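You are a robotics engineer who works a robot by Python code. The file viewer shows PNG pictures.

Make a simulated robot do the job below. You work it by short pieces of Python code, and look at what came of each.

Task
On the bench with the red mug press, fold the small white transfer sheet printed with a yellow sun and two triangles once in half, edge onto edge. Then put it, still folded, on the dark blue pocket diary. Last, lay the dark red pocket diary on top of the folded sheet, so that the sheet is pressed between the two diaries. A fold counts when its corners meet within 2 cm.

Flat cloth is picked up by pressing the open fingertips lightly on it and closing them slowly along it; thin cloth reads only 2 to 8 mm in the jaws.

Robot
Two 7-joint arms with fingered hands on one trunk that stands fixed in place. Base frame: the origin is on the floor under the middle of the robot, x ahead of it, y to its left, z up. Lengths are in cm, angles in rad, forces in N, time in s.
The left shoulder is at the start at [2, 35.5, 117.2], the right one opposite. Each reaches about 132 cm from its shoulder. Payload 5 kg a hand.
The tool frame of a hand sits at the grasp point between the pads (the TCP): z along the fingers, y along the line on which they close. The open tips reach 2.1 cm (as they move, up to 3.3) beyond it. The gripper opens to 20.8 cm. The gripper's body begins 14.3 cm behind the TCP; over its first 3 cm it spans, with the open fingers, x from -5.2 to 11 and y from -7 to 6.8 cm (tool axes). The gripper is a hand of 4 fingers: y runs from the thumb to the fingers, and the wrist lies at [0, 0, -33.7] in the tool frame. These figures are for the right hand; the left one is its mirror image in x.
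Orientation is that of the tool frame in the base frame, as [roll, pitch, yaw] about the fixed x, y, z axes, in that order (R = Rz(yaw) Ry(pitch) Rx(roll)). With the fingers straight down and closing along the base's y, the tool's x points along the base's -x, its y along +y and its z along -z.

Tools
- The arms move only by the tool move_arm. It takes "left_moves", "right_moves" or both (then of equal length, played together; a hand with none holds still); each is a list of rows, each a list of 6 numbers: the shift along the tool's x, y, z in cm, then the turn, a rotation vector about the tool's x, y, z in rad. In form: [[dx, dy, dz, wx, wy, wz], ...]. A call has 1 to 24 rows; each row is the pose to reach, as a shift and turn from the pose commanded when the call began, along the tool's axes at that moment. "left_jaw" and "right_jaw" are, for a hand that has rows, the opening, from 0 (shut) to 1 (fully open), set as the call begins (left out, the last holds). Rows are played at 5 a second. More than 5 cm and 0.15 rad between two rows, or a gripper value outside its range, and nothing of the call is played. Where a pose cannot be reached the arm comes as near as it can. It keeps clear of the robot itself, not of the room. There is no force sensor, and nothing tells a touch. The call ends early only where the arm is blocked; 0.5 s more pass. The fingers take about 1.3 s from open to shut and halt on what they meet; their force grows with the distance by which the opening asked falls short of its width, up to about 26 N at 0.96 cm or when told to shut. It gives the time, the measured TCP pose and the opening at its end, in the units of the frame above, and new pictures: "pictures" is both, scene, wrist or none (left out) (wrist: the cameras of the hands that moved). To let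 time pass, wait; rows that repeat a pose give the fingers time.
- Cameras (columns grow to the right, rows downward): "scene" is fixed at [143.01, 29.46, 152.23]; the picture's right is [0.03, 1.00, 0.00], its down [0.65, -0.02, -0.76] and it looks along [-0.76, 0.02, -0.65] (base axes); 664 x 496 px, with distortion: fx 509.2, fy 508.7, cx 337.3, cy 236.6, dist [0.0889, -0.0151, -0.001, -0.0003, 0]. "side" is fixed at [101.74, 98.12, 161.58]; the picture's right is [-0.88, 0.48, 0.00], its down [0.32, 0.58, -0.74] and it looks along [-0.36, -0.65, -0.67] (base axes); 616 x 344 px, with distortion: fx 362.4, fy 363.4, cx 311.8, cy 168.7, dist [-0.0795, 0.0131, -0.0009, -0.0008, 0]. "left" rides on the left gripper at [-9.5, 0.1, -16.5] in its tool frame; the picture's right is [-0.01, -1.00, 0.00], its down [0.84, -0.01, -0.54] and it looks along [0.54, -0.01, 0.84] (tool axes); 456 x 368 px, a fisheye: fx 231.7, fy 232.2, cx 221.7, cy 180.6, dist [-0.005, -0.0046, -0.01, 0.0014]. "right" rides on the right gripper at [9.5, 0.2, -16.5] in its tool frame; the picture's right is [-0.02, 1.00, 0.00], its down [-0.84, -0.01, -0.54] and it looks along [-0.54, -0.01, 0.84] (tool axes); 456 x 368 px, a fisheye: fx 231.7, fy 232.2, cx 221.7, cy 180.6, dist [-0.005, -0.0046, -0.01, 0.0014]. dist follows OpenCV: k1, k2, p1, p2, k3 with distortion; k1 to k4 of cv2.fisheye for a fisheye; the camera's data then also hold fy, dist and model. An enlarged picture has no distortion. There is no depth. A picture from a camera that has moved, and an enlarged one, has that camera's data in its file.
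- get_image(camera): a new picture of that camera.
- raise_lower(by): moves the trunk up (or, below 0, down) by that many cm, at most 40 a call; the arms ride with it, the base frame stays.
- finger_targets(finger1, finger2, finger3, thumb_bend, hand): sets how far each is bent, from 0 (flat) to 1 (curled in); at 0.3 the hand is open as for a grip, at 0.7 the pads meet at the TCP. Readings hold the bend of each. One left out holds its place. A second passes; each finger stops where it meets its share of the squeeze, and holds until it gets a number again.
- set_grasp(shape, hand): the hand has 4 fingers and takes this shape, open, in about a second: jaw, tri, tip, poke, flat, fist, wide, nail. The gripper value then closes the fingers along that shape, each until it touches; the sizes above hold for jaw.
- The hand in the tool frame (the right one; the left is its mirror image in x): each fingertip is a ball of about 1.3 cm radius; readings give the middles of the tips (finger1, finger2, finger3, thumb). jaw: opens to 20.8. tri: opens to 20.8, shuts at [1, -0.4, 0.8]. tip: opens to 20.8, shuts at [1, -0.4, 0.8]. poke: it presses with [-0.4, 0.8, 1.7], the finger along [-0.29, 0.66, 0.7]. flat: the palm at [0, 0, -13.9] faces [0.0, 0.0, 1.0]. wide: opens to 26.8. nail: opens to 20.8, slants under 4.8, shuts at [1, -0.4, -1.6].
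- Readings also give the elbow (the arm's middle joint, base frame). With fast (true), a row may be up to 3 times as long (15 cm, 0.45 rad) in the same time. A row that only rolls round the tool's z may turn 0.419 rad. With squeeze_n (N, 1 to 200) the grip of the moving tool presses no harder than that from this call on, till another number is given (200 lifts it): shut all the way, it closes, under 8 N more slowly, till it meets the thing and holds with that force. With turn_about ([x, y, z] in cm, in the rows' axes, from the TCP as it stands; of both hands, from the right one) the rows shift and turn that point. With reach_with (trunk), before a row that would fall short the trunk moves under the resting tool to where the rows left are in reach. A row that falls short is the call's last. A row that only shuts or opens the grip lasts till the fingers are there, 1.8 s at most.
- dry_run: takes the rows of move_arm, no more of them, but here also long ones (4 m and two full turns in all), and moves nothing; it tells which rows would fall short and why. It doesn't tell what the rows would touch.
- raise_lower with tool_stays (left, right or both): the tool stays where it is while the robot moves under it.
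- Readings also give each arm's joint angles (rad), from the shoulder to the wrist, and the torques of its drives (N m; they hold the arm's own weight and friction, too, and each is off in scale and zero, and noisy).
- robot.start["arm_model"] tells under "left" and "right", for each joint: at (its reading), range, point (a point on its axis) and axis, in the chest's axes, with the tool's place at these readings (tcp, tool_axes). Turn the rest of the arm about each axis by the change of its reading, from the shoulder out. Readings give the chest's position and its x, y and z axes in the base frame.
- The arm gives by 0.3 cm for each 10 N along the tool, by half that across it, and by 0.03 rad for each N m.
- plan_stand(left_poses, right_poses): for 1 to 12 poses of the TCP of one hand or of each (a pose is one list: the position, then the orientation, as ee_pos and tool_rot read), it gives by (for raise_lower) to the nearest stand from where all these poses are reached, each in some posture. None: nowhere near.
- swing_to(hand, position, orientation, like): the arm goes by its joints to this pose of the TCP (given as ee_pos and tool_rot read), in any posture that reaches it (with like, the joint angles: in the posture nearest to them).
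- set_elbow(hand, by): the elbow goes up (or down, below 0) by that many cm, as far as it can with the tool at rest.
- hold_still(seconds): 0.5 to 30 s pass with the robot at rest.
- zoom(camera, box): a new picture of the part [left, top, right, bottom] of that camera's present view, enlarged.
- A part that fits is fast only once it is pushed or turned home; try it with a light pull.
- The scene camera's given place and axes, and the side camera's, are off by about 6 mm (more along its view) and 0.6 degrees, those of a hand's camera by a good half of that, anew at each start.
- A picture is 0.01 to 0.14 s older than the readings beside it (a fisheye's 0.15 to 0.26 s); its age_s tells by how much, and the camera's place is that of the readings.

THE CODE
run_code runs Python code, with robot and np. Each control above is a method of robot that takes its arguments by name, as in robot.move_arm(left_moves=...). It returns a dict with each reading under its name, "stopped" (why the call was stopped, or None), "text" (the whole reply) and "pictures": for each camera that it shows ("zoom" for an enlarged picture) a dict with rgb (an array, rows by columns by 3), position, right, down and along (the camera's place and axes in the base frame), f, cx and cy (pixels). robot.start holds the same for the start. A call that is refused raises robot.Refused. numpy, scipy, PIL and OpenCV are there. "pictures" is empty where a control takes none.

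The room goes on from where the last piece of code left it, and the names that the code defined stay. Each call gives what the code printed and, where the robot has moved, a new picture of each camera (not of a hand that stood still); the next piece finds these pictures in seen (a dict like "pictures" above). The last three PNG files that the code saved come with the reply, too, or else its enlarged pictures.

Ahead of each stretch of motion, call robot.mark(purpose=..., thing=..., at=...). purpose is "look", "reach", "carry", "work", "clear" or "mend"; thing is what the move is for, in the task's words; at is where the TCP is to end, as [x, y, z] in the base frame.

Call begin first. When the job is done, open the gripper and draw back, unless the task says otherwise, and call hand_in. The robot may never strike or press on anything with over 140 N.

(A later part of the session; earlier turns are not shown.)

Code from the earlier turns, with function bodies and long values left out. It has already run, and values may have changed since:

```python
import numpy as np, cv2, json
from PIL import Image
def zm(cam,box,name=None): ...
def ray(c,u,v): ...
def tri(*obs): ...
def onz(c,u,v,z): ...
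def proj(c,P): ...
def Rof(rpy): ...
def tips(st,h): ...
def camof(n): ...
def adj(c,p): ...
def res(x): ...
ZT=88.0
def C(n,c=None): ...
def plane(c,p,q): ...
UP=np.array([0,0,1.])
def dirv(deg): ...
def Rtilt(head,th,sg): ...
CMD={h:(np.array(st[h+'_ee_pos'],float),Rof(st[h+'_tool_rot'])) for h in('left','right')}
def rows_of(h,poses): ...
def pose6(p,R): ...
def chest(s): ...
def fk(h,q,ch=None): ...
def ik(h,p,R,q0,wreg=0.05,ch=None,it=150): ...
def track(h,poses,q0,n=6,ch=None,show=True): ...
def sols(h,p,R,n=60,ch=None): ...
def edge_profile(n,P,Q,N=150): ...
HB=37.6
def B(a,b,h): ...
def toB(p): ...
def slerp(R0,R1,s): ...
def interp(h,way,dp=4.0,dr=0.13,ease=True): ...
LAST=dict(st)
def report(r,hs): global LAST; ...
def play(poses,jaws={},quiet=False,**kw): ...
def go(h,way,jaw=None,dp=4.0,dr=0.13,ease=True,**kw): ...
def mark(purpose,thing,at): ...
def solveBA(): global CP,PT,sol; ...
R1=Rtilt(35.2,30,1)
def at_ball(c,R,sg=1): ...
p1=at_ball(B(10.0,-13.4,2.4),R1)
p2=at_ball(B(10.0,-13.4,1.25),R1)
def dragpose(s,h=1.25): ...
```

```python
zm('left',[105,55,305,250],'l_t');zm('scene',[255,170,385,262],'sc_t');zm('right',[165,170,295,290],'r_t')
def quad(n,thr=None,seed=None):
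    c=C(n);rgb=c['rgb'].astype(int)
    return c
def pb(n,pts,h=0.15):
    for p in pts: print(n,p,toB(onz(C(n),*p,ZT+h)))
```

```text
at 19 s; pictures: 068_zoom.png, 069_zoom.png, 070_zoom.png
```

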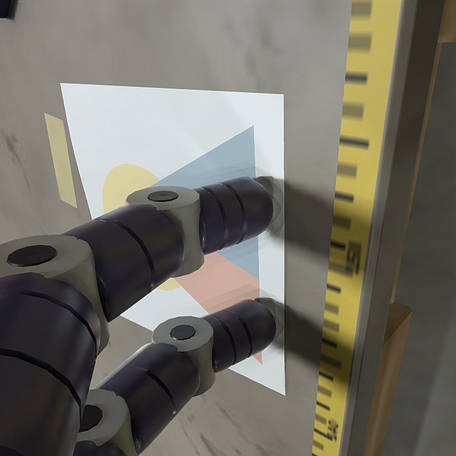

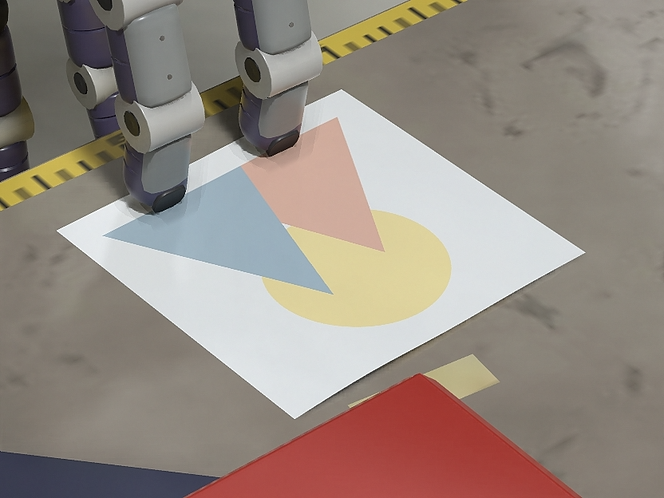

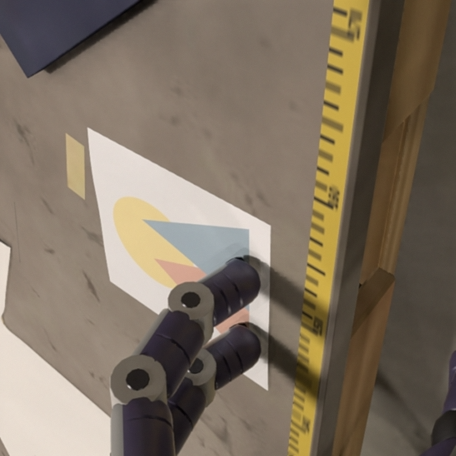

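```python
pb('l_t',[(284,94),(285,395),(60,83)])
pb('sc_t',[(57,231),(341,89),(585,252),(295,418)])
pb('r_t',[(271,226),(268,390),(110,282),(87,127)])
zm('scene',[275,185,325,222],'sc_f')
```

```text
l_t (284, 94) [  3.8  -22.04   0.15]
l_t (285, 395) [ 3.46 -7.2   0.15]
l_t (60, 83) [ 18.75 -21.59   0.15]
sc_t (57, 231) [  4.21 -21.85   0.15]
sc_t (341, 89) [ 3.64 -6.87  0.15]
sc_t (585, 252) [18.66 -6.46  0.15]
sc_t (295, 418) [ 19.15 -21.39   0.15]
r_t (271, 226) [  4.21 -21.87   0.15]
r_t (268, 390) [ 3.78 -7.04  0.15]
r_t (110, 282) [18.82 -6.29  0.15]
r_t (87, 127) [ 19.27 -21.38   0.15]
at 19 s; pictures: 071_zoom.png
```

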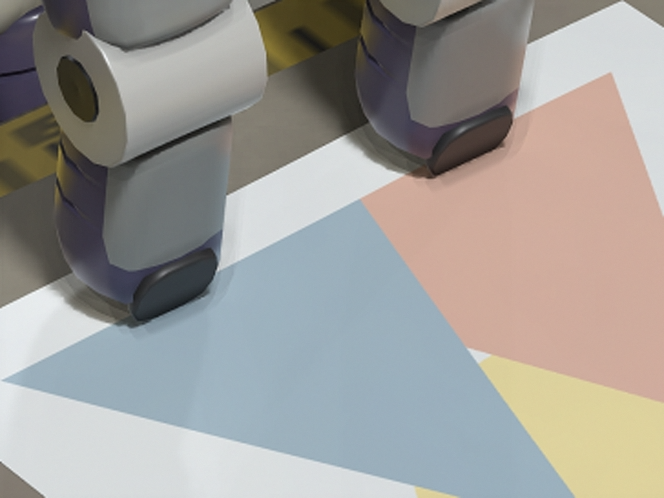

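```python
for th in (48,52,56):
    for b_ in (-14.5,-16.5):
        R=Rtilt(HB,th,1)
        print(th,b_,robot.dry_run(left_moves=rows_of('left',[(at_ball(B(7,-14.4,2),R),R),(at_ball(B(.3,b_,1.3),R),R)]))['text'].split('\n')[0])
        track('left',[(at_ball(B(.3,b_,1.3),R),R)],LAST['left_joint angles'])
```

```text
48 -14.5 every row is in reach
[ 2.02  0.18 -2.07  2.41 -1.83  1.77 -0.32] 0.0 elbow [ 48.49  41.6  137.61] wrist [ 31.71   6.12 111.42]
48 -16.5 every row is in reach
[ 2.02  0.16 -2.06  2.36 -1.83  1.77 -0.34] 0.0 elbow [ 48.66  40.56 137.51] wrist [ 32.93   4.53 111.42]
52 -14.5 every row is in reach
[ 2.01  0.13 -2.09  2.41 -1.85  1.82 -0.26] 0.0 elbow [ 49.02  38.79 137.04] wrist [ 30.53   5.21 109.52]
52 -16.5 every row is in reach
[ 2.01  0.11 -2.09  2.36 -1.85  1.82 -0.29] 0.0 elbow [ 49.1   37.86 136.98] wrist [ 31.75   3.63 109.52]
56 -14.5 every row is in reach
[ 1.99  0.07 -2.12  2.4  -1.86  1.87 -0.21] 0.0 elbow [ 49.45  36.03 136.27] wrist [ 29.47   4.39 107.51]
56 -16.5 every row is in reach
[ 1.99  0.06 -2.12  2.35 -1.86  1.87 -0.24] 0.0 elbow [ 49.45  35.19 136.26] wrist [ 30.69   2.81 107.51]
at 19 s; pictures: scene, side
```

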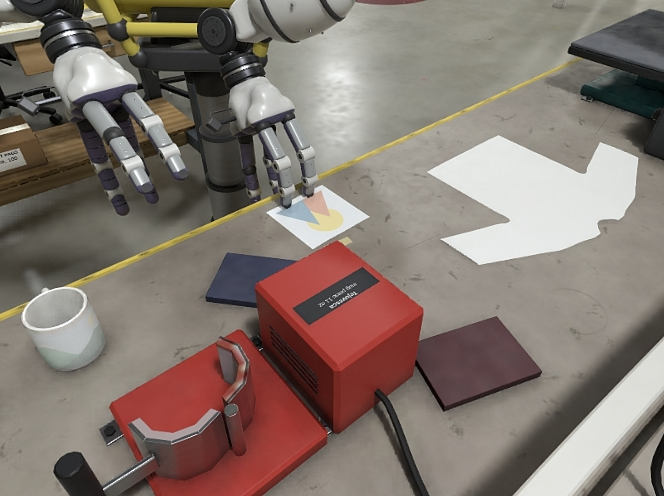

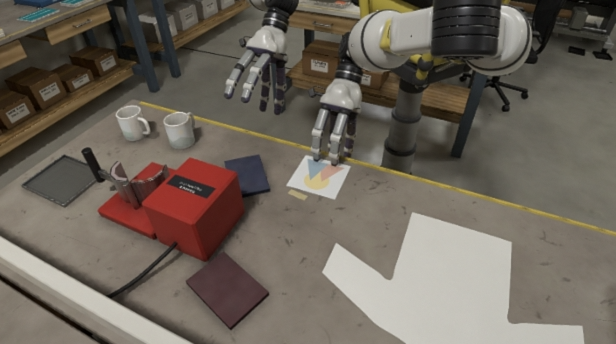

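```python
for o in ([('l_t',411,308),('r_t',394,275)],[('l_t',400,303),('r_t',385,270)]):
    p,e=tri(*[(C(n),a_,b_) for n,a_,b_ in o]);print(toB(p),e)
zm('right',[270,20,350,130],'r_h2');zm('left',[240,150,330,340],'l_dr')
```

```text
[  2.17  -5.46 -15.15] [0.17, 0.17]
[  2.96  -5.7  -14.95] [0.1, 0.1]
at 19 s; pictures: 079_zoom.png, 080_zoom.png
```

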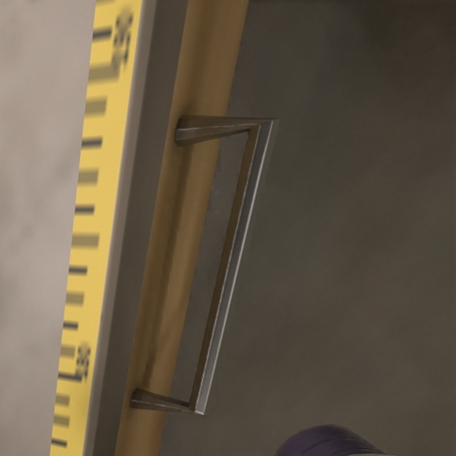

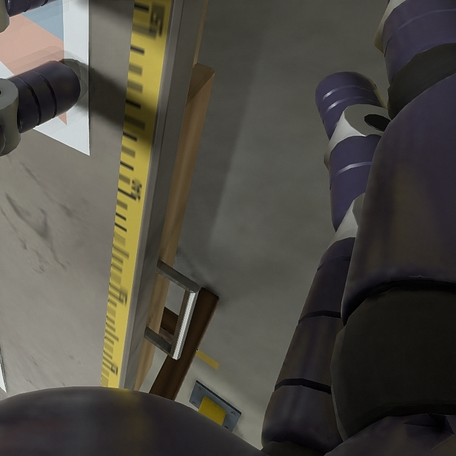

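```python
Ra=Rtilt(36.4,36,1);Rb=Rtilt(39.3,52,1);Rm=slerp(Ra,Rb,.5)
mark('mend','transfer sheet',at_ball(B(6.65,-14.4,1.3),Rb))
ps=[(at_ball(B(5.2,-14.7,2.0),Ra),Ra),(at_ball(B(5.7,-14.6,2.5),slerp(Ra,Rb,.35)),slerp(Ra,Rb,.35)),(at_ball(B(6.3,-14.5,2.5),slerp(Ra,Rb,.75)),slerp(Ra,Rb,.75)),(at_ball(B(6.65,-14.4,2.0),Rb),Rb),(at_ball(B(6.65,-14.4,1.55),Rb),Rb),(at_ball(B(6.65,-14.4,1.28),Rb),Rb)]
r=play({'left':ps})
def dragpose(s,h=1.28):
    R=Rtilt(39.3+(HB-39.3)*s,52,1)
    return at_ball(B(6.65+(0.05-6.65)*s,-14.4+(-15.5+14.4)*s,h),R),R
mark('work','transfer sheet',dragpose(1)[0])
r=play({'left':[dragpose(s) for s in(.05,.15,.27,.4,.55)]})
zm('left',[105,55,305,250],'l_t');zm('scene',[245,165,375,257],'sc_t')
```

```text
t 21.2 stopped: None
left B [  5.23 -14.41   0.86] err B [0.01 0.03 0.11] roterr [-0.003, 0.002, 0.002] open 13.93 bend [0.7, 0.7, 0.22, 0.26]
  q [2.026, 0.236, -2.162, 2.365, -1.934, 1.777, -0.375] tau [44.56, 1.14, 18.1, -1.72, -1.2, 2.91, 0.06] elbow [47.99, 44.51, 137.15]
  tips tool [[-2.91, 1.23, 0.9], [2.95, 1.28, 0.78], [2.92, -13.0, 0.23], [-2.97, -14.07, -0.15]] 
  tips B [[6.78, -17.28, 1.27], [6.54, -11.42, 1.4], [-2.64, -11.69, -9.54], [-3.42, -17.61, -10.17]]
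t 22.6 stopped: None
left B [  1.57 -14.96   0.76] err B [-0.02  0.07  0.01] roterr [-0.006, 0.005, -0.003] open 13.97 bend [0.7, 0.7, 0.22, 0.26]
  q [2.059, 0.136, -2.154, 2.377, -1.861, 1.752, -0.293] tau [45.1, 4.49, 16.85, -2.74, -0.86, 3.19, 0.35] elbow [48.07, 39.49, 139.29]
  tips tool [[-2.91, 1.23, 0.9], [2.95, 1.28, 0.78], [2.92, -13.0, 0.23], [-2.97, -14.07, -0.15]] 
  tips B [[3.08, -17.84, 1.18], [2.91, -11.98, 1.3], [-6.25, -12.17, -9.67], [-7.09, -18.08, -10.29]]
at 23 s; pictures: scene, left, side, 083_zoom.png, 084_zoom.png
```

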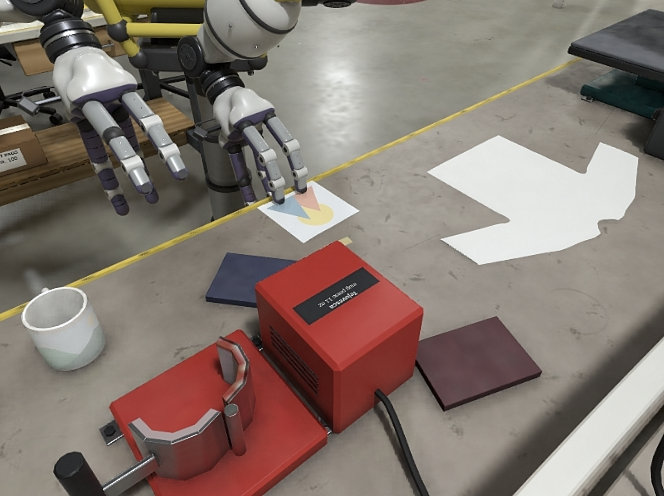

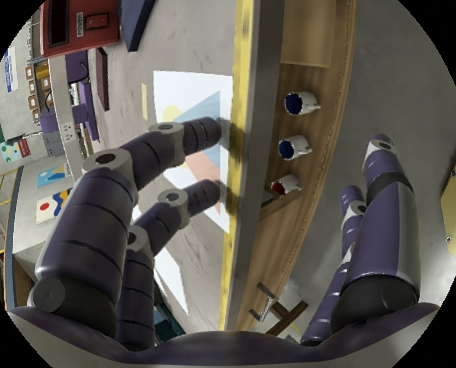

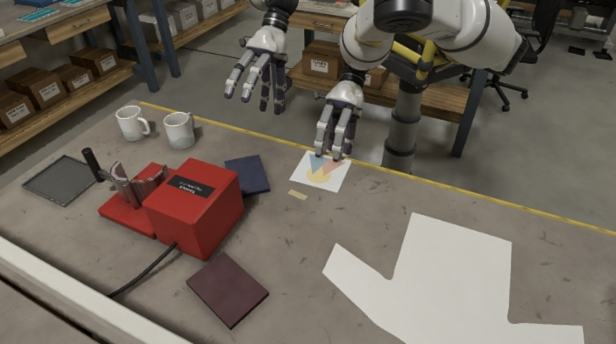

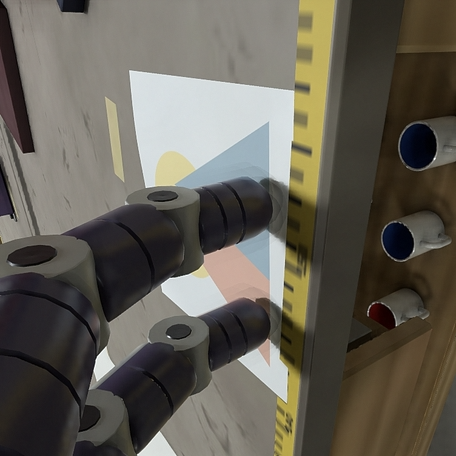

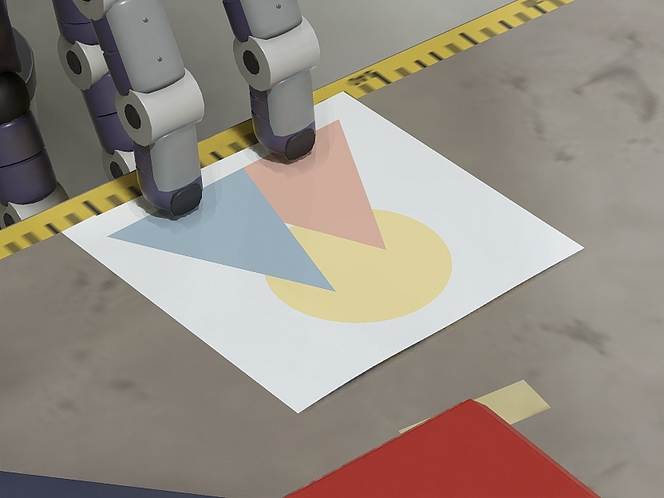

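```python
pb('sc_t',[(62,233),(345,92),(584,248),(298,413)])
pb('l_t',[(293,90),(287,403),(129,70)])
pb('sc_t',[(0,259),(0,235),(560,3)],0.07)
zm('scene',[250,190,295,224],'sc_f');zm('left',[205,55,265,115],'l_f');zm('side',[295,140,365,180],'sd_f')
```

```text
sc_t (62, 233) [  1.73 -22.4    0.15]
sc_t (345, 92) [ 1.01 -7.38  0.15]
sc_t (584, 248) [15.92 -6.77  0.15]
sc_t (298, 413) [ 16.66 -21.71   0.15]
l_t (293, 90) [  1.62 -22.63   0.15]
l_t (287, 403) [ 0.81 -7.84  0.15]
l_t (129, 70) [ 16.36 -21.89   0.15]
sc_t (0, 259) [  1.51 -25.2    0.07]
sc_t (0, 235) [  0.16 -24.36   0.07]
sc_t (560, 3) [1.46 4.67 0.07]
at 23 s; pictures: 086_zoom.png, 087_zoom.png, 088_zoom.png
```

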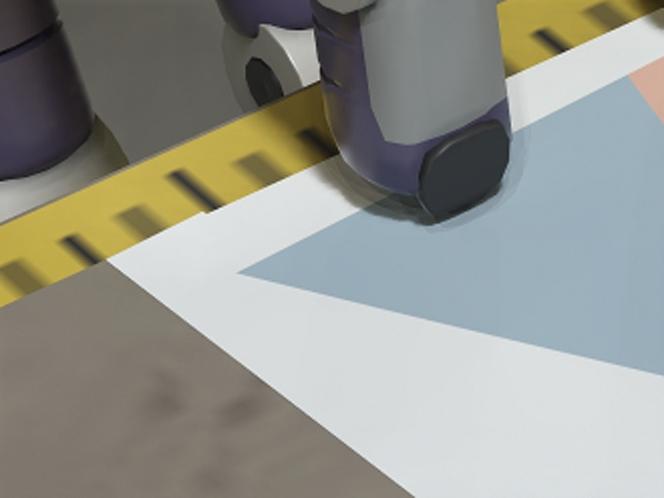

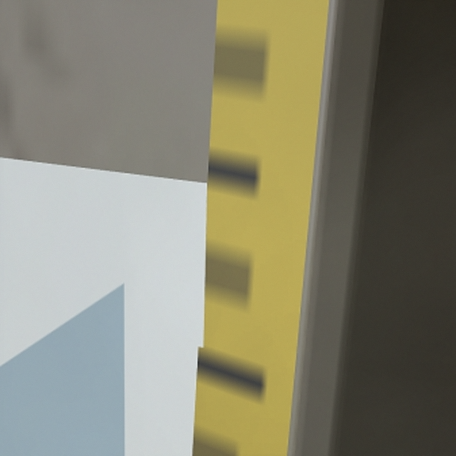

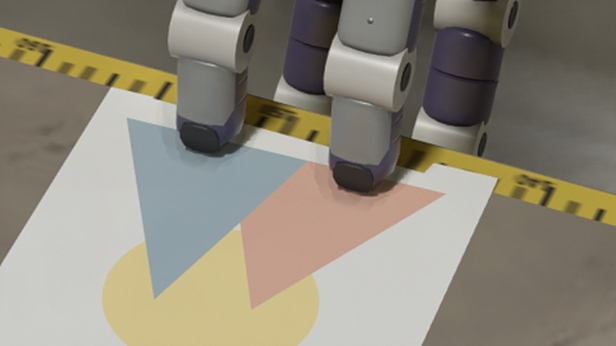

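```python
Rb=Rtilt(39.3,52,1)
mark('work','transfer sheet',at_ball(B(0.05,-15.3,1.28),Rb))
ps=[(at_ball(B(a_,b_,h_),Rb),Rb) for a_,b_,h_ in[(3.05,-15,1.9),(4.2,-14.9,2.4),(5.5,-14.8,2.1),(5.65,-14.8,1.55),(5.65,-14.8,1.25),(5.65,-14.8,1.25)]]
ps+=[(at_ball(B(5.65+(0.05-5.65)*s,-14.8-.5*s,1.25),Rb),Rb) for s in(.05,.15,.27,.4,.53,.66,.79,.9,.97,1)]
r=play({'left':ps})
zm('left',[105,55,305,250],'l_t');zm('scene',[235,160,365,252],'sc_t');zm('right',[185,185,315,305],'r_t')
```

```text
t 26.2 stopped: None
left B [ -1.31 -15.3    0.72] err B [0.07 0.04 0.  ] roterr [-0.003, 0.0, 0.001] open 14.07 bend [0.69, 0.7, 0.22, 0.26]
  q [2.096, 0.051, -2.149, 2.372, -1.78, 1.717, -0.229] tau [43.48, 6.63, 15.0, -2.47, -0.6, 2.74, 0.22] elbow [47.18, 35.0, 141.06]
  tips tool [[-2.85, 1.37, 0.85], [2.92, 1.41, 0.9], [2.92, -13.0, 0.23], [-2.97, -14.07, -0.15]] 
  tips B [[0.28, -18.11, 1.28], [0.18, -12.34, 1.28], [-9.19, -12.6, -9.69], [-9.97, -18.51, -10.3]]
at 26 s; pictures: scene, left, side, 090_zoom.png, 091_zoom.png, 092_zoom.png
```

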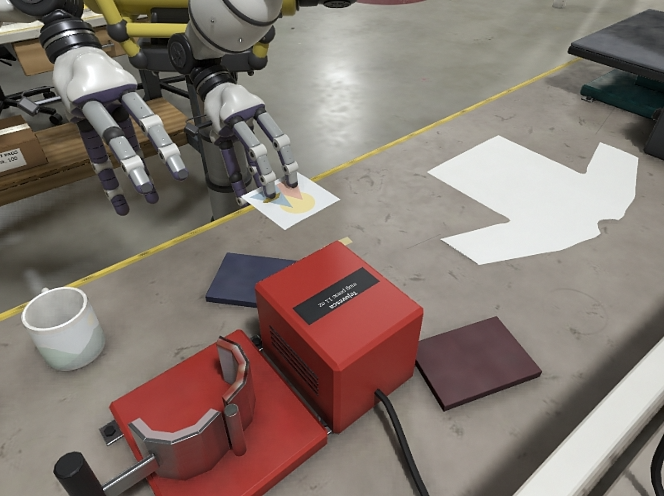

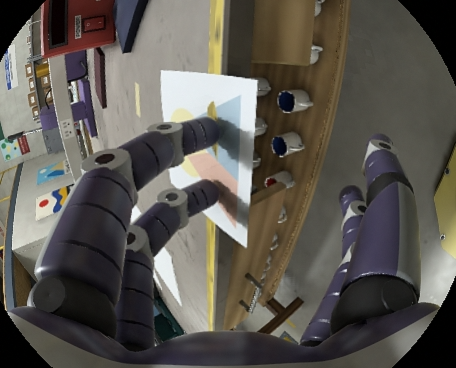

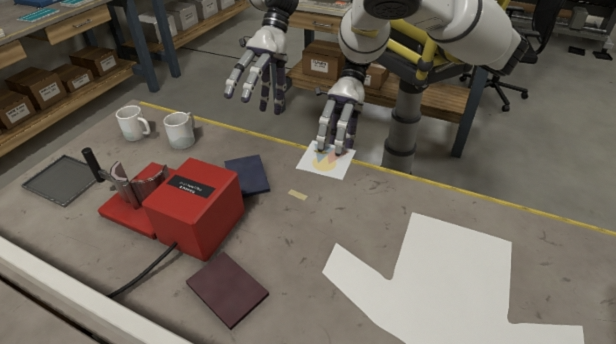

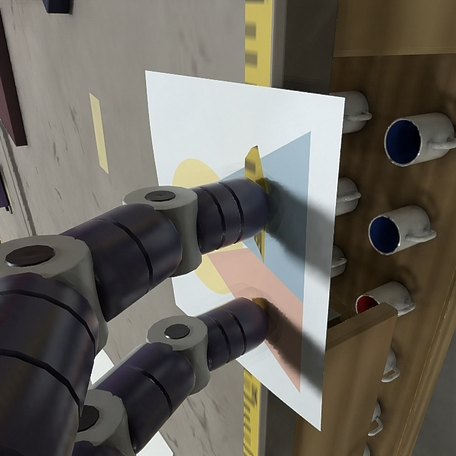

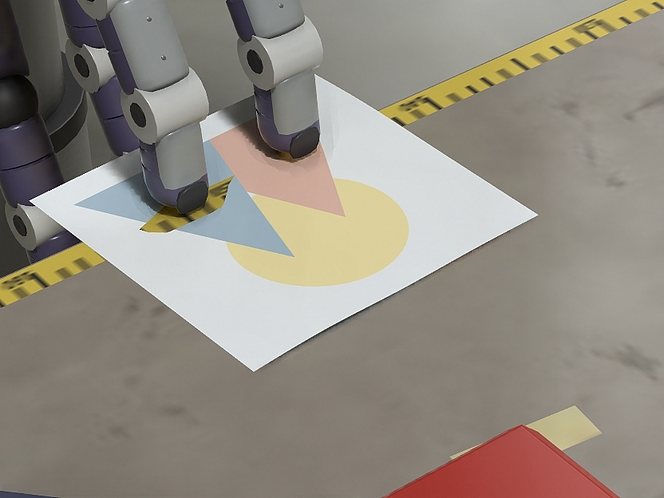

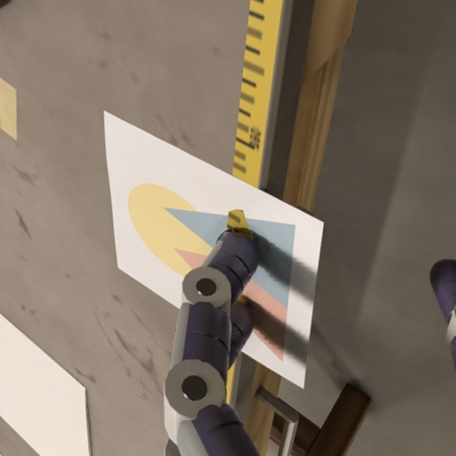

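```python
def T(*o):
    p,e=tri(*[(C(n),a_,b_) for n,a_,b_ in o]);print(toB(p),e);return toB(p)
T(('sc_t',29,201),('r_t',323,223),('l_t',344,97))
T(('sc_t',315,74),('r_t',304,388),('l_t',321,431))
T(('sc_t',538,214),('r_t',118,268))
T(('sc_t',254,372),('r_t',104,111),('l_t',145,70))
pb('sc_t',[(29,201),(315,74),(538,214),(254,372)])
```

```text
[ -3.75 -22.97   0.15] [0.05, 0.07, 0.05]
[-4.46 -7.75 -0.29] [0.06, 0.09, 0.03]
[10.43 -7.29  0.19] [0.06, 0.06]
[ 11.2  -22.16   0.08] [0.03, 0.05, 0.05]
sc_t (29, 201) [ -3.83 -22.92   0.15]
sc_t (315, 74) [-4.   -8.06  0.15]
sc_t (538, 214) [10.33 -7.18  0.15]
sc_t (254, 372) [ 11.22 -22.18   0.15]
at 26 s; pictures: none, as the robot has not moved
```

```python
from scipy.optimize import minimize
def shape(ph,x0,h0,ds):
    return np.r_[x0,x0+np.cumsum(np.cos(ph))*ds],np.r_[h0,h0-np.cumsum(np.sin(ph))*ds]
def sim(path,Lg=7.,mu=.5,dep=1.5,N=27,ph=None,pin=False,sub=6):
    ds=(15-dep)/N;g=1/Lg**3;K=60.
    out=[];prev=None;fn=np.zeros(N+1)
    if ph is None: ph=np.maximum(0,np.radians(90-path[0][2])*(1-np.arange(N)/8.))
    P=[np.array(path[0],float)]
    for a,b in zip(path,path[1:]): P+=[np.array(a)+(np.array(b)-np.array(a))*s for s in np.linspace(0,1,sub+1)[1:]]
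    for k,(x0,h0,th) in enumerate(P):
        p0=np.radians(90-th);t=np.radians(th);w=np.array([np.cos(t),np.sin(t)]);cb=np.array([x0,h0])+1.3*w;cn=np.array([x0,h0])-1.3*w
        for it in range(3):
            def E(ph):
                x,h=shape(ph,x0,h0,ds);d=np.diff(np.r_[p0,ph]);wt=np.r_[2,np.ones(N-1)]/ds
                e=.5*(wt*d*d).sum()+g*ds*h.sum();gp=wt*d;gp[:-1]-=(wt*d)[1:]
                pen=np.minimum(h,0);e+=.5*K*(pen**2).sum();gh=g*ds+K*pen;gx=np.zeros(N+1)
                for c in(cb,cn):
                    r=np.hypot(x-c[0],h-c[1]);q=np.minimum(r-1.28,0);e+=.5*10*(q*q).sum();gx+=10*q*(x-c[0])/r;gh=gh+10*q*(h-c[1])/r
                if prev is not None:
                    dx=x-prev;s=np.sqrt(dx*dx+.004**2);e+=(mu*fn*s).sum();gx+=mu*fn*dx/s
                Gx=np.cumsum(gx[::-1])[::-1][1:];Gh=np.cumsum(gh[::-1])[::-1][1:]
                return e,gp-ds*(Gx*np.sin(ph)+Gh*np.cos(ph))
            ph=minimize(E,ph,jac=True,method='BFGS',options=dict(gtol=1e-5,maxiter=300)).x
            x,h=shape(ph,x0,h0,ds);fn=.5*fn+.5*K*-np.minimum(h,0) if it else K*-np.minimum(h,0)
        prev=x
        if k%sub==0: out.append((x,h,fn.sum(),cb,cn))
    return out
def draw(outs,name):
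    img=np.full((330*len(outs),900,3),255,np.uint8)
    for j,out in enumerate(outs):
        f=lambda x,h:(int(100+x*28),int(330*j+320-h*28))
        cv2.line(img,f(-3,0),f(25,0),(0,0,0));cv2.line(img,f(15,0),f(15,1),(255,0,0));cv2.line(img,f(7.5,0),f(7.5,1),(255,0,0))
        for i,(x,h,_,cb,cn) in enumerate(out):
            col=(int(255*i/len(out)),80,int(255-255*i/len(out)))
            cv2.polylines(img,[np.array([f(a,b) for a,b in zip(x,h)])],False,col,1)
        for c in(cb,cn): cv2.circle(img,f(*c),36,(0,0,0))
    Image.fromarray(img).save(name)
import time;t0=time.time()
path=[(1.6,1.2,55),(2.3,3.5,42),(4,6,27),(6.5,7.6,10),(9,7.6,-8),(11.3,6.3,-22),(12.8,4.5,-32),(13.6,2.6,-35)]
outs=[]
for mu in(0.0,.3,.6):
    o=sim(path,mu=mu,sub=4);outs.append(o);print(mu,[round(a[0][-1],1) for a in o],[round(a[2],3) for a in o],time.time()-t0)
draw(outs,'sim.png')
```

```text
0.0 [np.float64(14.9), np.float64(14.8), np.float64(15.2), np.float64(16.4), np.float64(18.0), np.float64(20.4), np.float64(22.8), np.float64(25.0)] [np.float64(0.065), np.float64(0.032), np.float64(0.025), np.float64(0.028), np.float64(0.033), np.float64(0.051), np.float64(0.1), np.float64(0.268)] 1.8832929134368896
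0.3 [np.float64(14.9), np.float64(14.8), np.float64(15.1), np.float64(16.2), np.float64(17.7), np.float64(20.1), np.float64(22.5), np.float64(24.8)] [np.float64(0.065), np.float64(0.029), np.float64(0.028), np.float64(0.033), np.float64(0.039), np.float64(0.066), np.float64(0.133), np.float64(0.353)] 4.526410818099976
0.6 [np.float64(14.9), np.float64(14.9), np.float64(15.1), np.float64(15.9), np.float64(17.2), np.float64(19.2), np.float64(19.9), np.float64(19.9)] [np.float64(0.065), np.float64(0.027), np.float64(0.033), np.float64(0.039), np.float64(0.057), np.float64(0.112), np.float64(0.356), np.float64(0.773)] 7.998115539550781
at 26 s; pictures: sim.png
```

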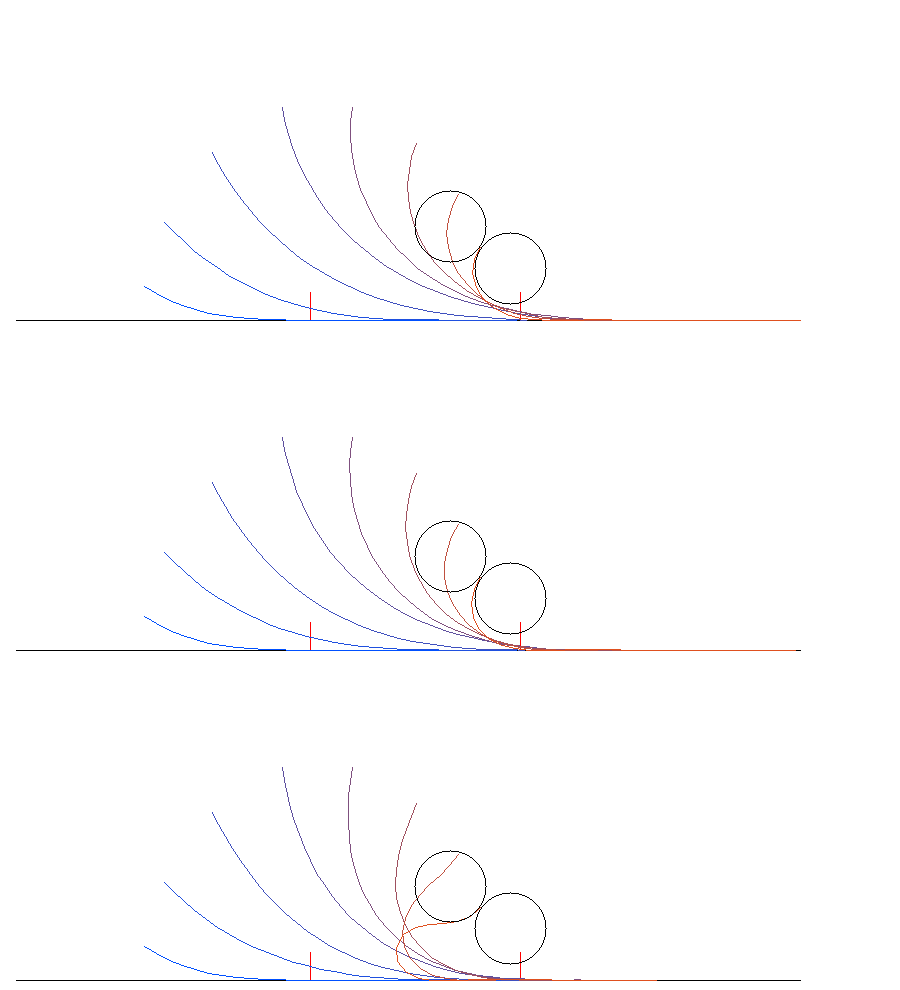

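```python
def stuck(x0,h0,th,Lg=7.,dep=1.5,N=27,ph=None,xe=15.):
    ds=(15-dep)/N;g=1/Lg**3;K=60.;KX=20.
    p0=np.radians(90-th);t=np.radians(th);w=np.array([np.cos(t),np.sin(t)]);cb=np.array([x0,h0])+1.3*w;cn=np.array([x0,h0])-1.3*w
    if ph is None: ph=np.radians(170)*np.clip(1.25-np.arange(N)/N*1.6,0,1)
    def E(ph):
        x,h=shape(ph,x0,h0,ds);d=np.diff(np.r_[p0,ph]);wt=np.r_[2,np.ones(N-1)]/ds
        e=.5*(wt*d*d).sum()+g*ds*h.sum();gp=wt*d;gp[:-1]-=(wt*d)[1:]
        pen=np.minimum(h,0);e+=.5*K*(pen**2).sum();gh=g*ds+K*pen;gx=np.zeros(N+1)
        for c in(cb,cn):
            r=np.hypot(x-c[0],h-c[1]);q=np.minimum(r-1.28,0);e+=.5*10*(q*q).sum();gx+=10*q*(x-c[0])/r;gh=gh+10*q*(h-c[1])/r
        # sliding constraint applied as a rolling contact: length along the table
        hk=np.argmin(h+1e-4*np.arange(N+1)[::-1]);e+=.5*KX*(x[-1]-xe)**2+.5*K*h[-1]**2*0.02;gx[-1]+=KX*(x[-1]-xe);gh[-1]+=K*h[-1]*0.02
        Gx=np.cumsum(gx[::-1])[::-1][1:];Gh=np.cumsum(gh[::-1])[::-1][1:]
        return e,gp-ds*(Gx*np.sin(ph)+Gh*np.cos(ph))
    ph=minimize(E,ph,jac=True,method='BFGS',options=dict(gtol=1e-6,maxiter=500)).x
    x,h=shape(ph,x0,h0,ds);Fz=K*-np.minimum(h,0).sum()-K*.02*h[-1];Fx=KX*(x[-1]-xe)
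    return Fx/Fz,Fz,x,h,ph,cb,cn
for th,hs in((-70,(8,6.5)),(-60,(8,6.5,5.3)),(-50,(8,6,4.2)),(-35,(8,6,4,2.3)),(-15,(8,6,4,2.3,1.7)),(0,(4,2.3,1.5))):
    for h0 in hs:
        print(th,h0,[round(stuck(x0,h0,th)[0],2) for x0 in(7,9,10.5,12,13.3)])
zm('side',[295,85,375,165],'sd_f');zm('scene',[195,75,315,215],'sc_f')
```

```text
-70 8 [np.float64(3.35), np.float64(-1.87), np.float64(-0.22), np.float64(0.12), np.float64(0.19)]
-70 6.5 [np.float64(0.99), np.float64(-0.22), np.float64(0.14), np.float64(0.2), np.float64(0.2)]
-60 8 [np.float64(5.23), np.float64(-0.67), np.float64(0.09), np.float64(0.26), np.float64(0.29)]
-60 6.5 [np.float64(1.45), np.float64(0.11), np.float64(0.26), np.float64(0.25), np.float64(0.23)]
-60 5.3 [np.float64(1.56), np.float64(0.76), np.float64(0.23), np.float64(0.19), np.float64(0.15)]
-50 8 [np.float64(40.68), np.float64(-0.11), np.float64(0.29), np.float64(0.35), np.float64(0.33)]
-50 6 [np.float64(-0.27), np.float64(0.33), np.float64(0.31), np.float64(0.25), np.float64(0.21)]
-50 4.2 [np.float64(1.81), np.float64(0.24), np.float64(0.38), np.float64(-0.12), np.float64(0.06)]
-35 8 [np.float64(-1.62), np.float64(0.37), np.float64(0.45), np.float64(0.41), np.float64(0.36)]
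-35 6 [np.float64(0.35), np.float64(1.63), np.float64(0.34), np.float64(0.27), np.float64(0.21)]
-35 4 [np.float64(1.67), np.float64(0.8), np.float64(0.35), np.float64(0.08), np.float64(0.03)]
-35 2.3 [np.float64(2.75), np.float64(1.85), np.float64(1.15), np.float64(0.21), np.float64(-3.46)]
-15 8 [np.float64(0.27), np.float64(0.6), np.float64(0.52), np.float64(0.44), np.float64(0.37)]
-15 6 [np.float64(0.63), np.float64(0.46), np.float64(0.35), np.float64(0.26), np.float64(0.2)]
-15 4 [np.float64(1.53), np.float64(0.22), np.float64(0.31), np.float64(0.05), np.float64(0.0)]
-15 2.3 [np.float64(4.92), np.float64(1.26), np.float64(0.59), np.float64(0.04), np.float64(0.18)]
-15 1.7 [np.float64(3060.63), np.float64(1.97), np.float64(1.19), np.float64(0.14), np.float64(-0.08)]
0 4 [np.float64(1.46), np.float64(0.82), np.float64(0.74), np.float64(10.32), np.float64(1.79)]
0 2.3 [np.float64(1.94), np.float64(1.1), np.float64(-0.07), np.float64(0.0), np.float64(-0.24)]
0 1.5 [np.float64(58.29), np.float64(1.81), np.float64(-0.14), np.float64(-0.09), np.float64(-0.05)]
at 26 s; pictures: 094_zoom.png, 095_zoom.png
```

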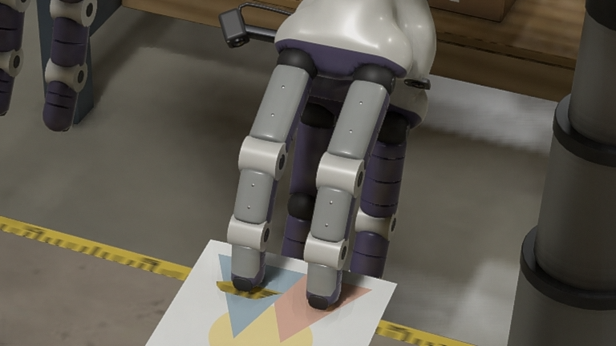

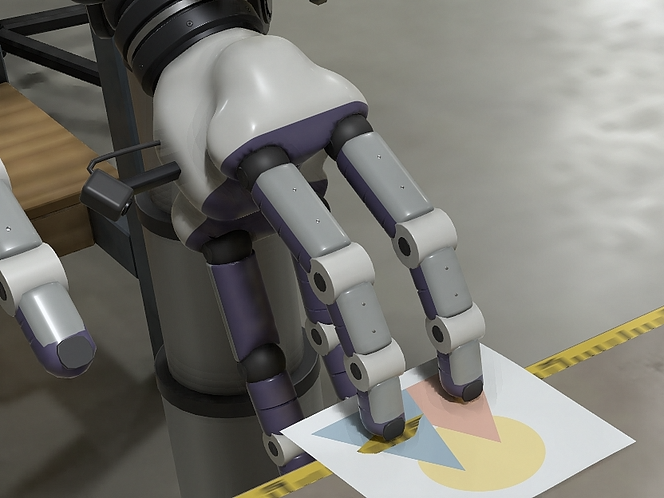

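```python
pL,RL=np.array(LAST['left_ee_pos']),Rof(LAST['left_tool_rot'])
for nm,px,xo in(('distal',(360,372),-4.25),('middle',(322,287),-4.25),('base',(265,165),-2.9),('disc rim top',(352,350),-4.25),('f2 distal',(438,333),1.55),('f2 mid',(406,247),1.55),('thumb distal',(272,452),-4.25),('thumb mid',(262,365),-2.9),('thumb base',(228,245),-2.9)):
    o,d=ray(C('sc_f'),*px);o=RL.T@(o-pL);d=RL.T@d;print(nm,o+d*(xo-o[0])/d[0])
path=[(1.6,1.2,55),(2.0,3.5,42),(3.0,6.0,25),(4.2,7.5,5),(5.8,8.0,-15),(7.5,8.0,-35),(9.3,7.5,-50),(11,6.8,-52),(12.6,5.8,-46),(13.4,4.2,-38),(13.7,2.6,-33),(13.2,1.9,-15),(12.8,1.35,0)]
outs=[]
for Lg in(5.5,9):
    ph=np.maximum(0,np.radians(35)*(1-np.arange(27)/8.));o=[];rs=[]
    for a_,b_ in zip(path,path[1:]):
        for s in(.25,.5,.75,1):
            q_=np.array(a_)+(np.array(b_)-np.array(a_))*s
            rr,Fz,x_,h_,ph,cb,cn=stuck(*q_,Lg=Lg,ph=ph)
        rs.append(round(float(rr),2));o.append((x_,h_,Fz,cb,cn))
    print(Lg,rs);outs.append(o)
draw(outs,'sim.png')
```

```text
distal [-4.25  4.48 -1.45]
middle [-4.25  5.94 -6.44]
base [ -2.9    5.15 -14.62]
disc rim top [-4.25  5.06 -2.65]
f2 distal [ 1.55  4.29 -1.7 ]
f2 mid [ 1.55  6.36 -6.58]
thumb distal [ -4.25 -12.42  -3.23]
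thumb mid [-2.9  -9.67 -8.04]
thumb base [ -2.9   -4.69 -14.5 ]
5.5 [6.28, 3.04, 2.76, -4.25, -0.51, 0.17, 0.3, 0.22, 0.07, -0.11, -0.23, -0.38]
9 [5.25, 2.67, 2.31, -6.29, -0.41, 0.2, 0.33, 0.22, 0.04, -0.15, -0.27, -0.41]
at 26 s; pictures: sim.png
```

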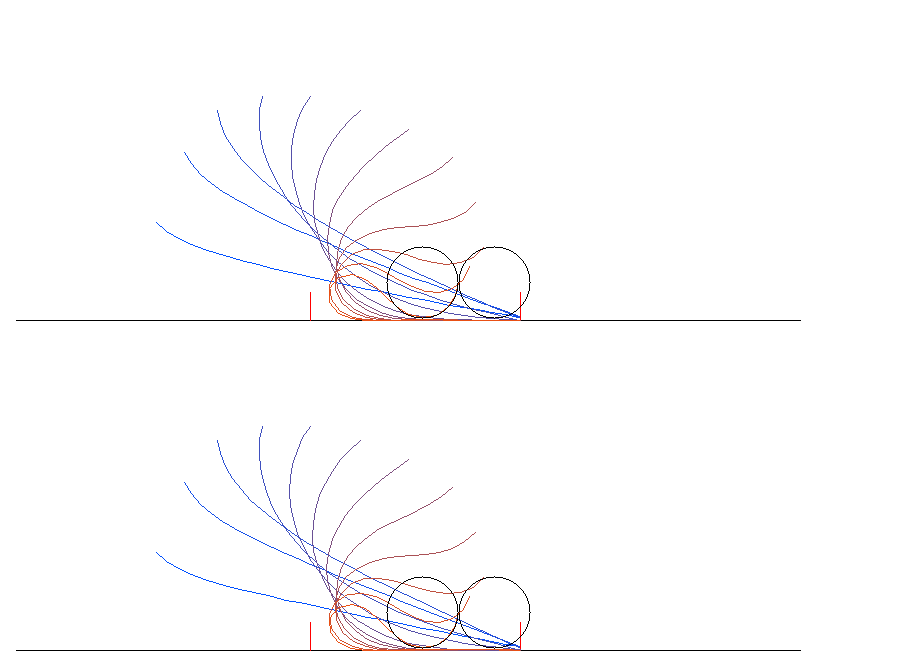

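```python
HS=40.4;us=dirv(HS);vs=dirv(HS+90);O=B(-4.1,-15.4,0.1)
def Sx(x,y,h): return O+us*x+vs*y+UP*h
def toS(p): p=np.array(p,float)-O;return np.stack([p@us,p@vs,p[...,2]],-1)
def G(x,h,th,y=0,dh=0):
    R=Rtilt(HS+dh,th,1);return Sx(x,y,h)-0.8*R[:,2],R
fold=[(2.5,3.5,42),(3.8,6,27),(5.1,7.6,10),(6.0,7.9,-8),(6.5,8,-22),(7.4,8,-36),(9.3,7.5,-50),(11,6.8,-52),(12.6,5.8,-46),(13.4,4.2,-40),(13.7,2.7,-35)]
g0=G(1.7,1.1,55)
d=robot.dry_run(left_moves=rows_of('left',[g0]+[G(*f) for f in fold]))['text'];print(d)
if d.startswith('every'):
    mark('reach','transfer sheet',g0[0])
    p0,R0=CMD['left']
    r=play({'left':[(p0+UP*.6,R0),((p0+UP*1.0+g0[0])/2,slerp(R0,g0[1],.5)),g0]})
    zm('scene',[235,160,365,252],'sc_t');zm('right',[185,185,315,305],'r_t')
```

```text
every row is in reach
left fingertips at the last pose, as now bent (base frame): [[62.9, 26.3, 89.9], [59.2, 30.7, 89.9], [50.5, 23.3, 98.8], [53.7, 18.5, 99.7]]
t 27.4 stopped: None
left B [ -2.98 -15.33   1.65] err B [ 0.08  0.02 -0.01] roterr [0.004, -0.006, -0.003] open 13.96 bend [0.7, 0.7, 0.22, 0.26]
  q [2.122, -0.028, -2.142, 2.363, -1.723, 1.73, -0.162] tau [43.1, 8.11, 15.94, -3.64, -0.84, 3.71, 0.14] elbow [46.24, 31.02, 142.05]
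  tips tool [[-2.86, 1.3, 0.87], [2.95, 1.21, 0.81], [2.92, -13.0, 0.23], [-2.97, -14.07, -0.15]] 
  tips B [[-1.39, -18.12, 2.23], [-1.75, -12.32, 2.15], [-10.42, -12.82, -9.12], [-11.07, -18.75, -9.74]]
at 27 s; pictures: scene, left, side, 098_zoom.png, 099_zoom.png
```

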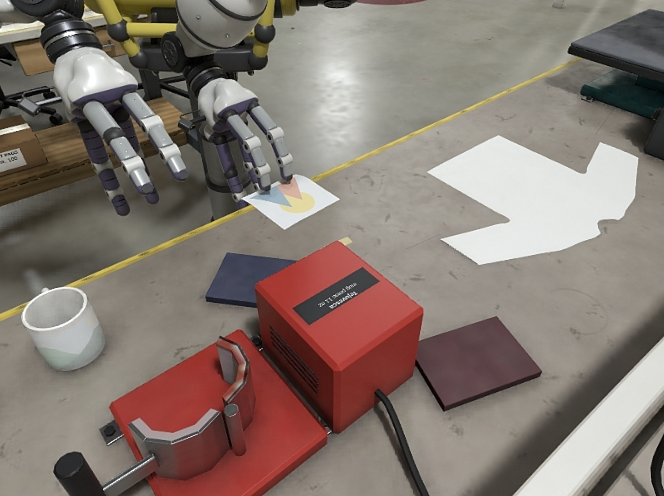

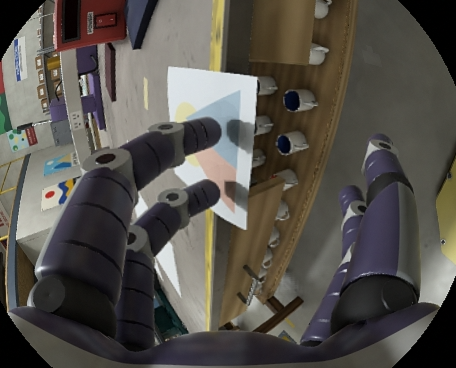

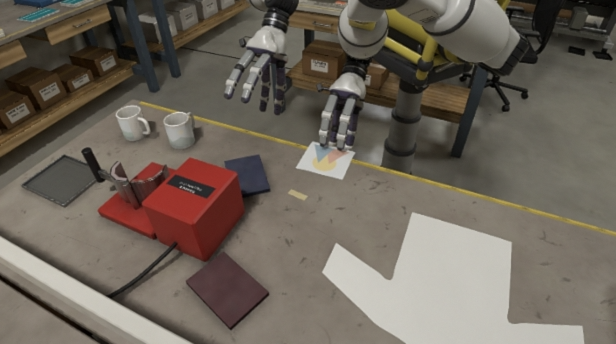

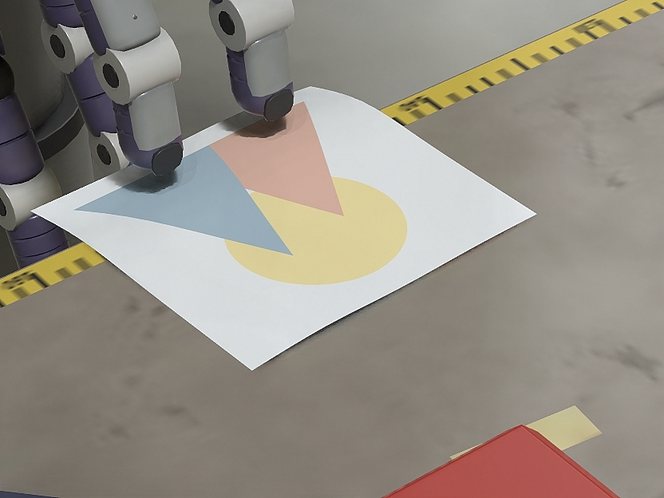

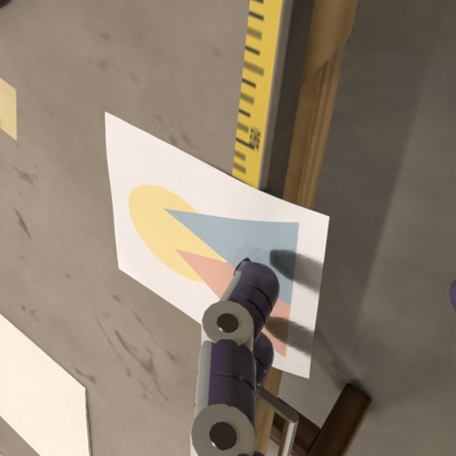

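```python
zm('left',[150,50,330,240],'l_t')
a1=T(('sc_t',30,210),('r_t',329,216));b1=T(('sc_t',311,86),('r_t',309,378));T(('sc_t',536,213),('r_t',119,268));T(('sc_t',252,370),('r_t',105,112))
```

```text
[ -3.79 -23.01  -0.34] [0.08, 0.08]
[-4.46 -8.03 -0.85] [0.11, 0.11]
[10.33 -7.32  0.19] [0.07, 0.07]
[ 11.09 -22.18   0.16] [0.01, 0.01]
at 27 s; pictures: 101_zoom.png
```

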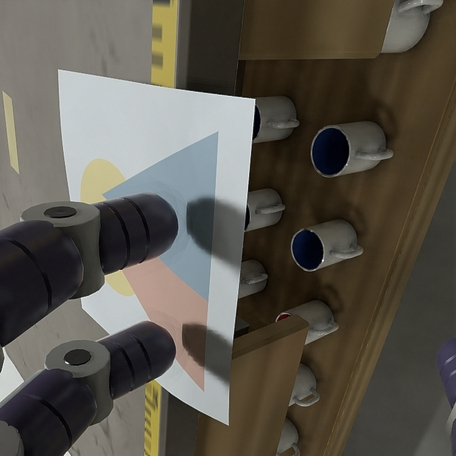

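```python
g0=G(1.85,1.0,55)
mark('reach','transfer sheet',g0[0])
r=robot.finger_targets(finger3=0.7,thumb_bend=0.7,hand='left');print(r['left_bend'],r['left_fingertips'])
r=play({'left':[g0]*9})
zm('left',[150,50,330,240],'l_t');zm('right',[185,185,315,305],'r_t')
```

```text
[0.7, 0.7, 0.43, 0.66] [[-2.86, 1.3, 0.87], [2.95, 1.21, 0.81], [2.87, -8.09, 1.62], [-2.83, -5.55, 2.06]]
t 30.7 stopped: None
left B [ -2.82 -15.23   1.62] err B [0.09 0.11 0.06] roterr [-0.005, -0.002, 0.004] open 1.17 bend [0.7, 0.7, 0.69, 0.7]
  q [2.121, -0.031, -2.147, 2.36, -1.723, 1.733, -0.164] tau [40.91, 7.61, 15.07, -3.5, -0.57, 3.94, 0.0] elbow [46.28, 30.67, 141.94]
  tips tool [[-2.86, 1.3, 0.87], [2.95, 1.21, 0.81], [2.85, -1.43, 0.82], [-2.94, -1.36, 0.98]] 
  tips B [[-1.24, -18.02, 2.19], [-1.6, -12.22, 2.16], [-3.09, -12.38, -0.02], [-2.66, -18.16, -0.06]]
at 31 s; pictures: scene, left, side, 104_zoom.png, 105_zoom.png
```

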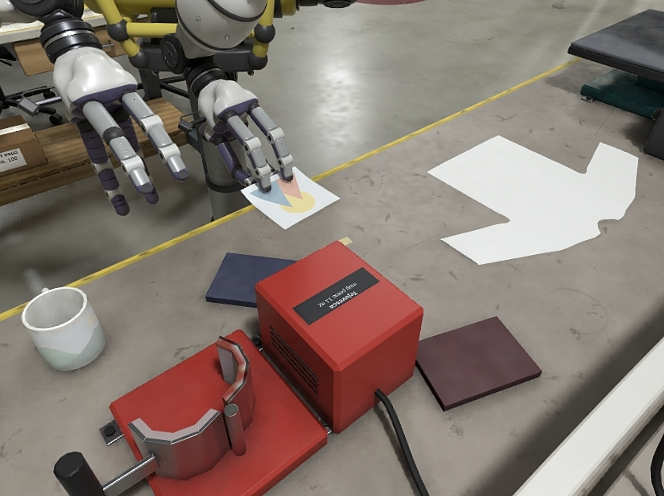

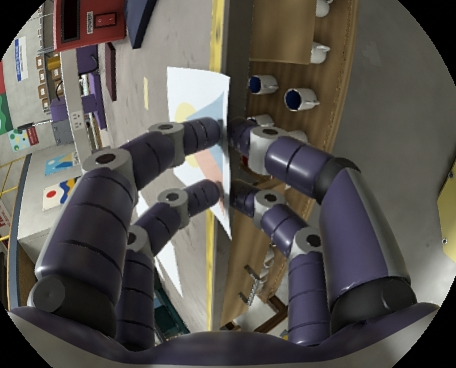

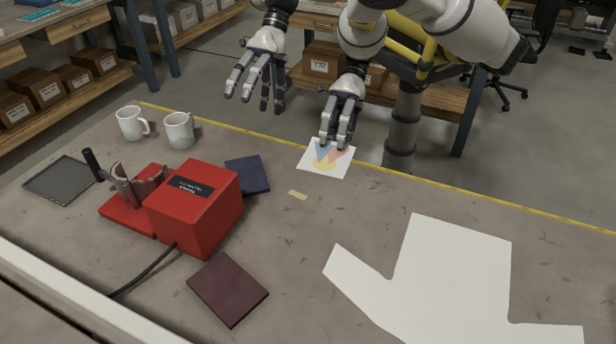

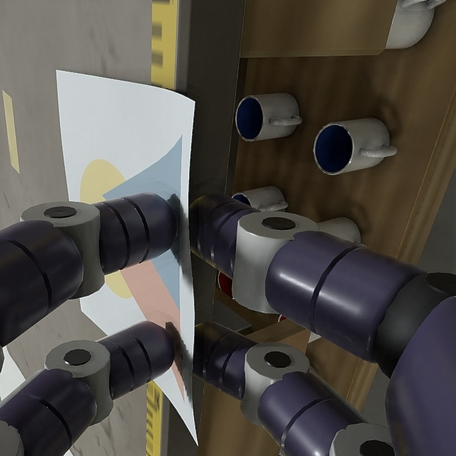

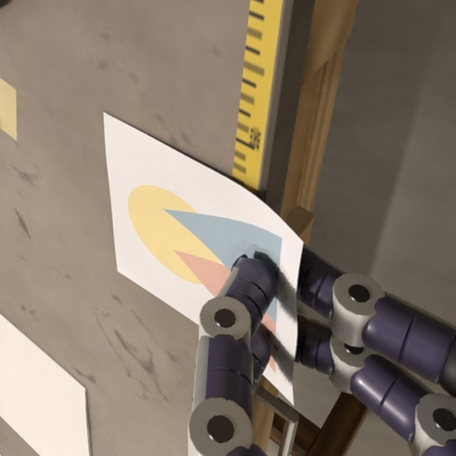

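```python
mark('work','transfer sheet',G(13.7,2.7,-35)[0])
r=play({'left':[g0]*2},{'left':0.0})
r=go('left',[G(2.7,3.5,42),G(4.0,6,27),G(5.2,7.4,10)],dp=1.5,dr=0.11)
zm('right',[165,175,315,320],'r_t');zm('scene',[235,140,365,252],'sc_t');zm('left',[120,30,330,260],'l_t')
```

```text
t 31.6 stopped: None
left B [ -2.82 -15.24   1.62] err B [0.09 0.1  0.06] roterr [-0.005, -0.002, 0.004] open 0.0 bend [0.7, 0.7, 0.71, 0.7]
  q [2.121, -0.031, -2.147, 2.36, -1.723, 1.733, -0.164] tau [44.86, 8.75, 15.37, -2.62, -0.64, 3.73, 0.12] elbow [46.28, 30.67, 141.94]
  tips tool [[-2.89, 1.03, 0.81], [2.92, 1.05, 0.95], [2.93, -0.93, 0.84], [-2.9, -0.9, 0.88]] 
  tips B [[-1.44, -18.07, 2.0], [-1.57, -12.26, 1.95], [-2.79, -12.3, 0.38], [-2.48, -18.13, 0.37]]
t 33.9 stopped: None
left B [  1.02 -15.22   8.28] err B [ 0.07 -0.07 -0.01] roterr [0.002, 0.002, 0.005] open 0.0 bend [0.7, 0.7, 0.71, 0.7]
  q [2.138, 0.646, -1.916, 2.189, -1.34, 1.431, -0.995] tau [46.8, -3.79, 23.47, -10.51, -0.4, 0.42, 0.37] elbow [38.94, 63.54, 139.22]
  tips tool [[-2.89, 1.03, 0.81], [2.92, 1.05, 0.95], [2.88, -0.84, 0.83], [-3.02, -0.75, 0.84]] 
  tips B [[2.3, -18.05, 7.65], [2.09, -12.25, 7.53], [0.21, -12.37, 7.33], [0.56, -18.26, 7.31]]
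at 35 s; pictures: scene, left, side, 109_zoom.png, 110_zoom.png, 111_zoom.png
```

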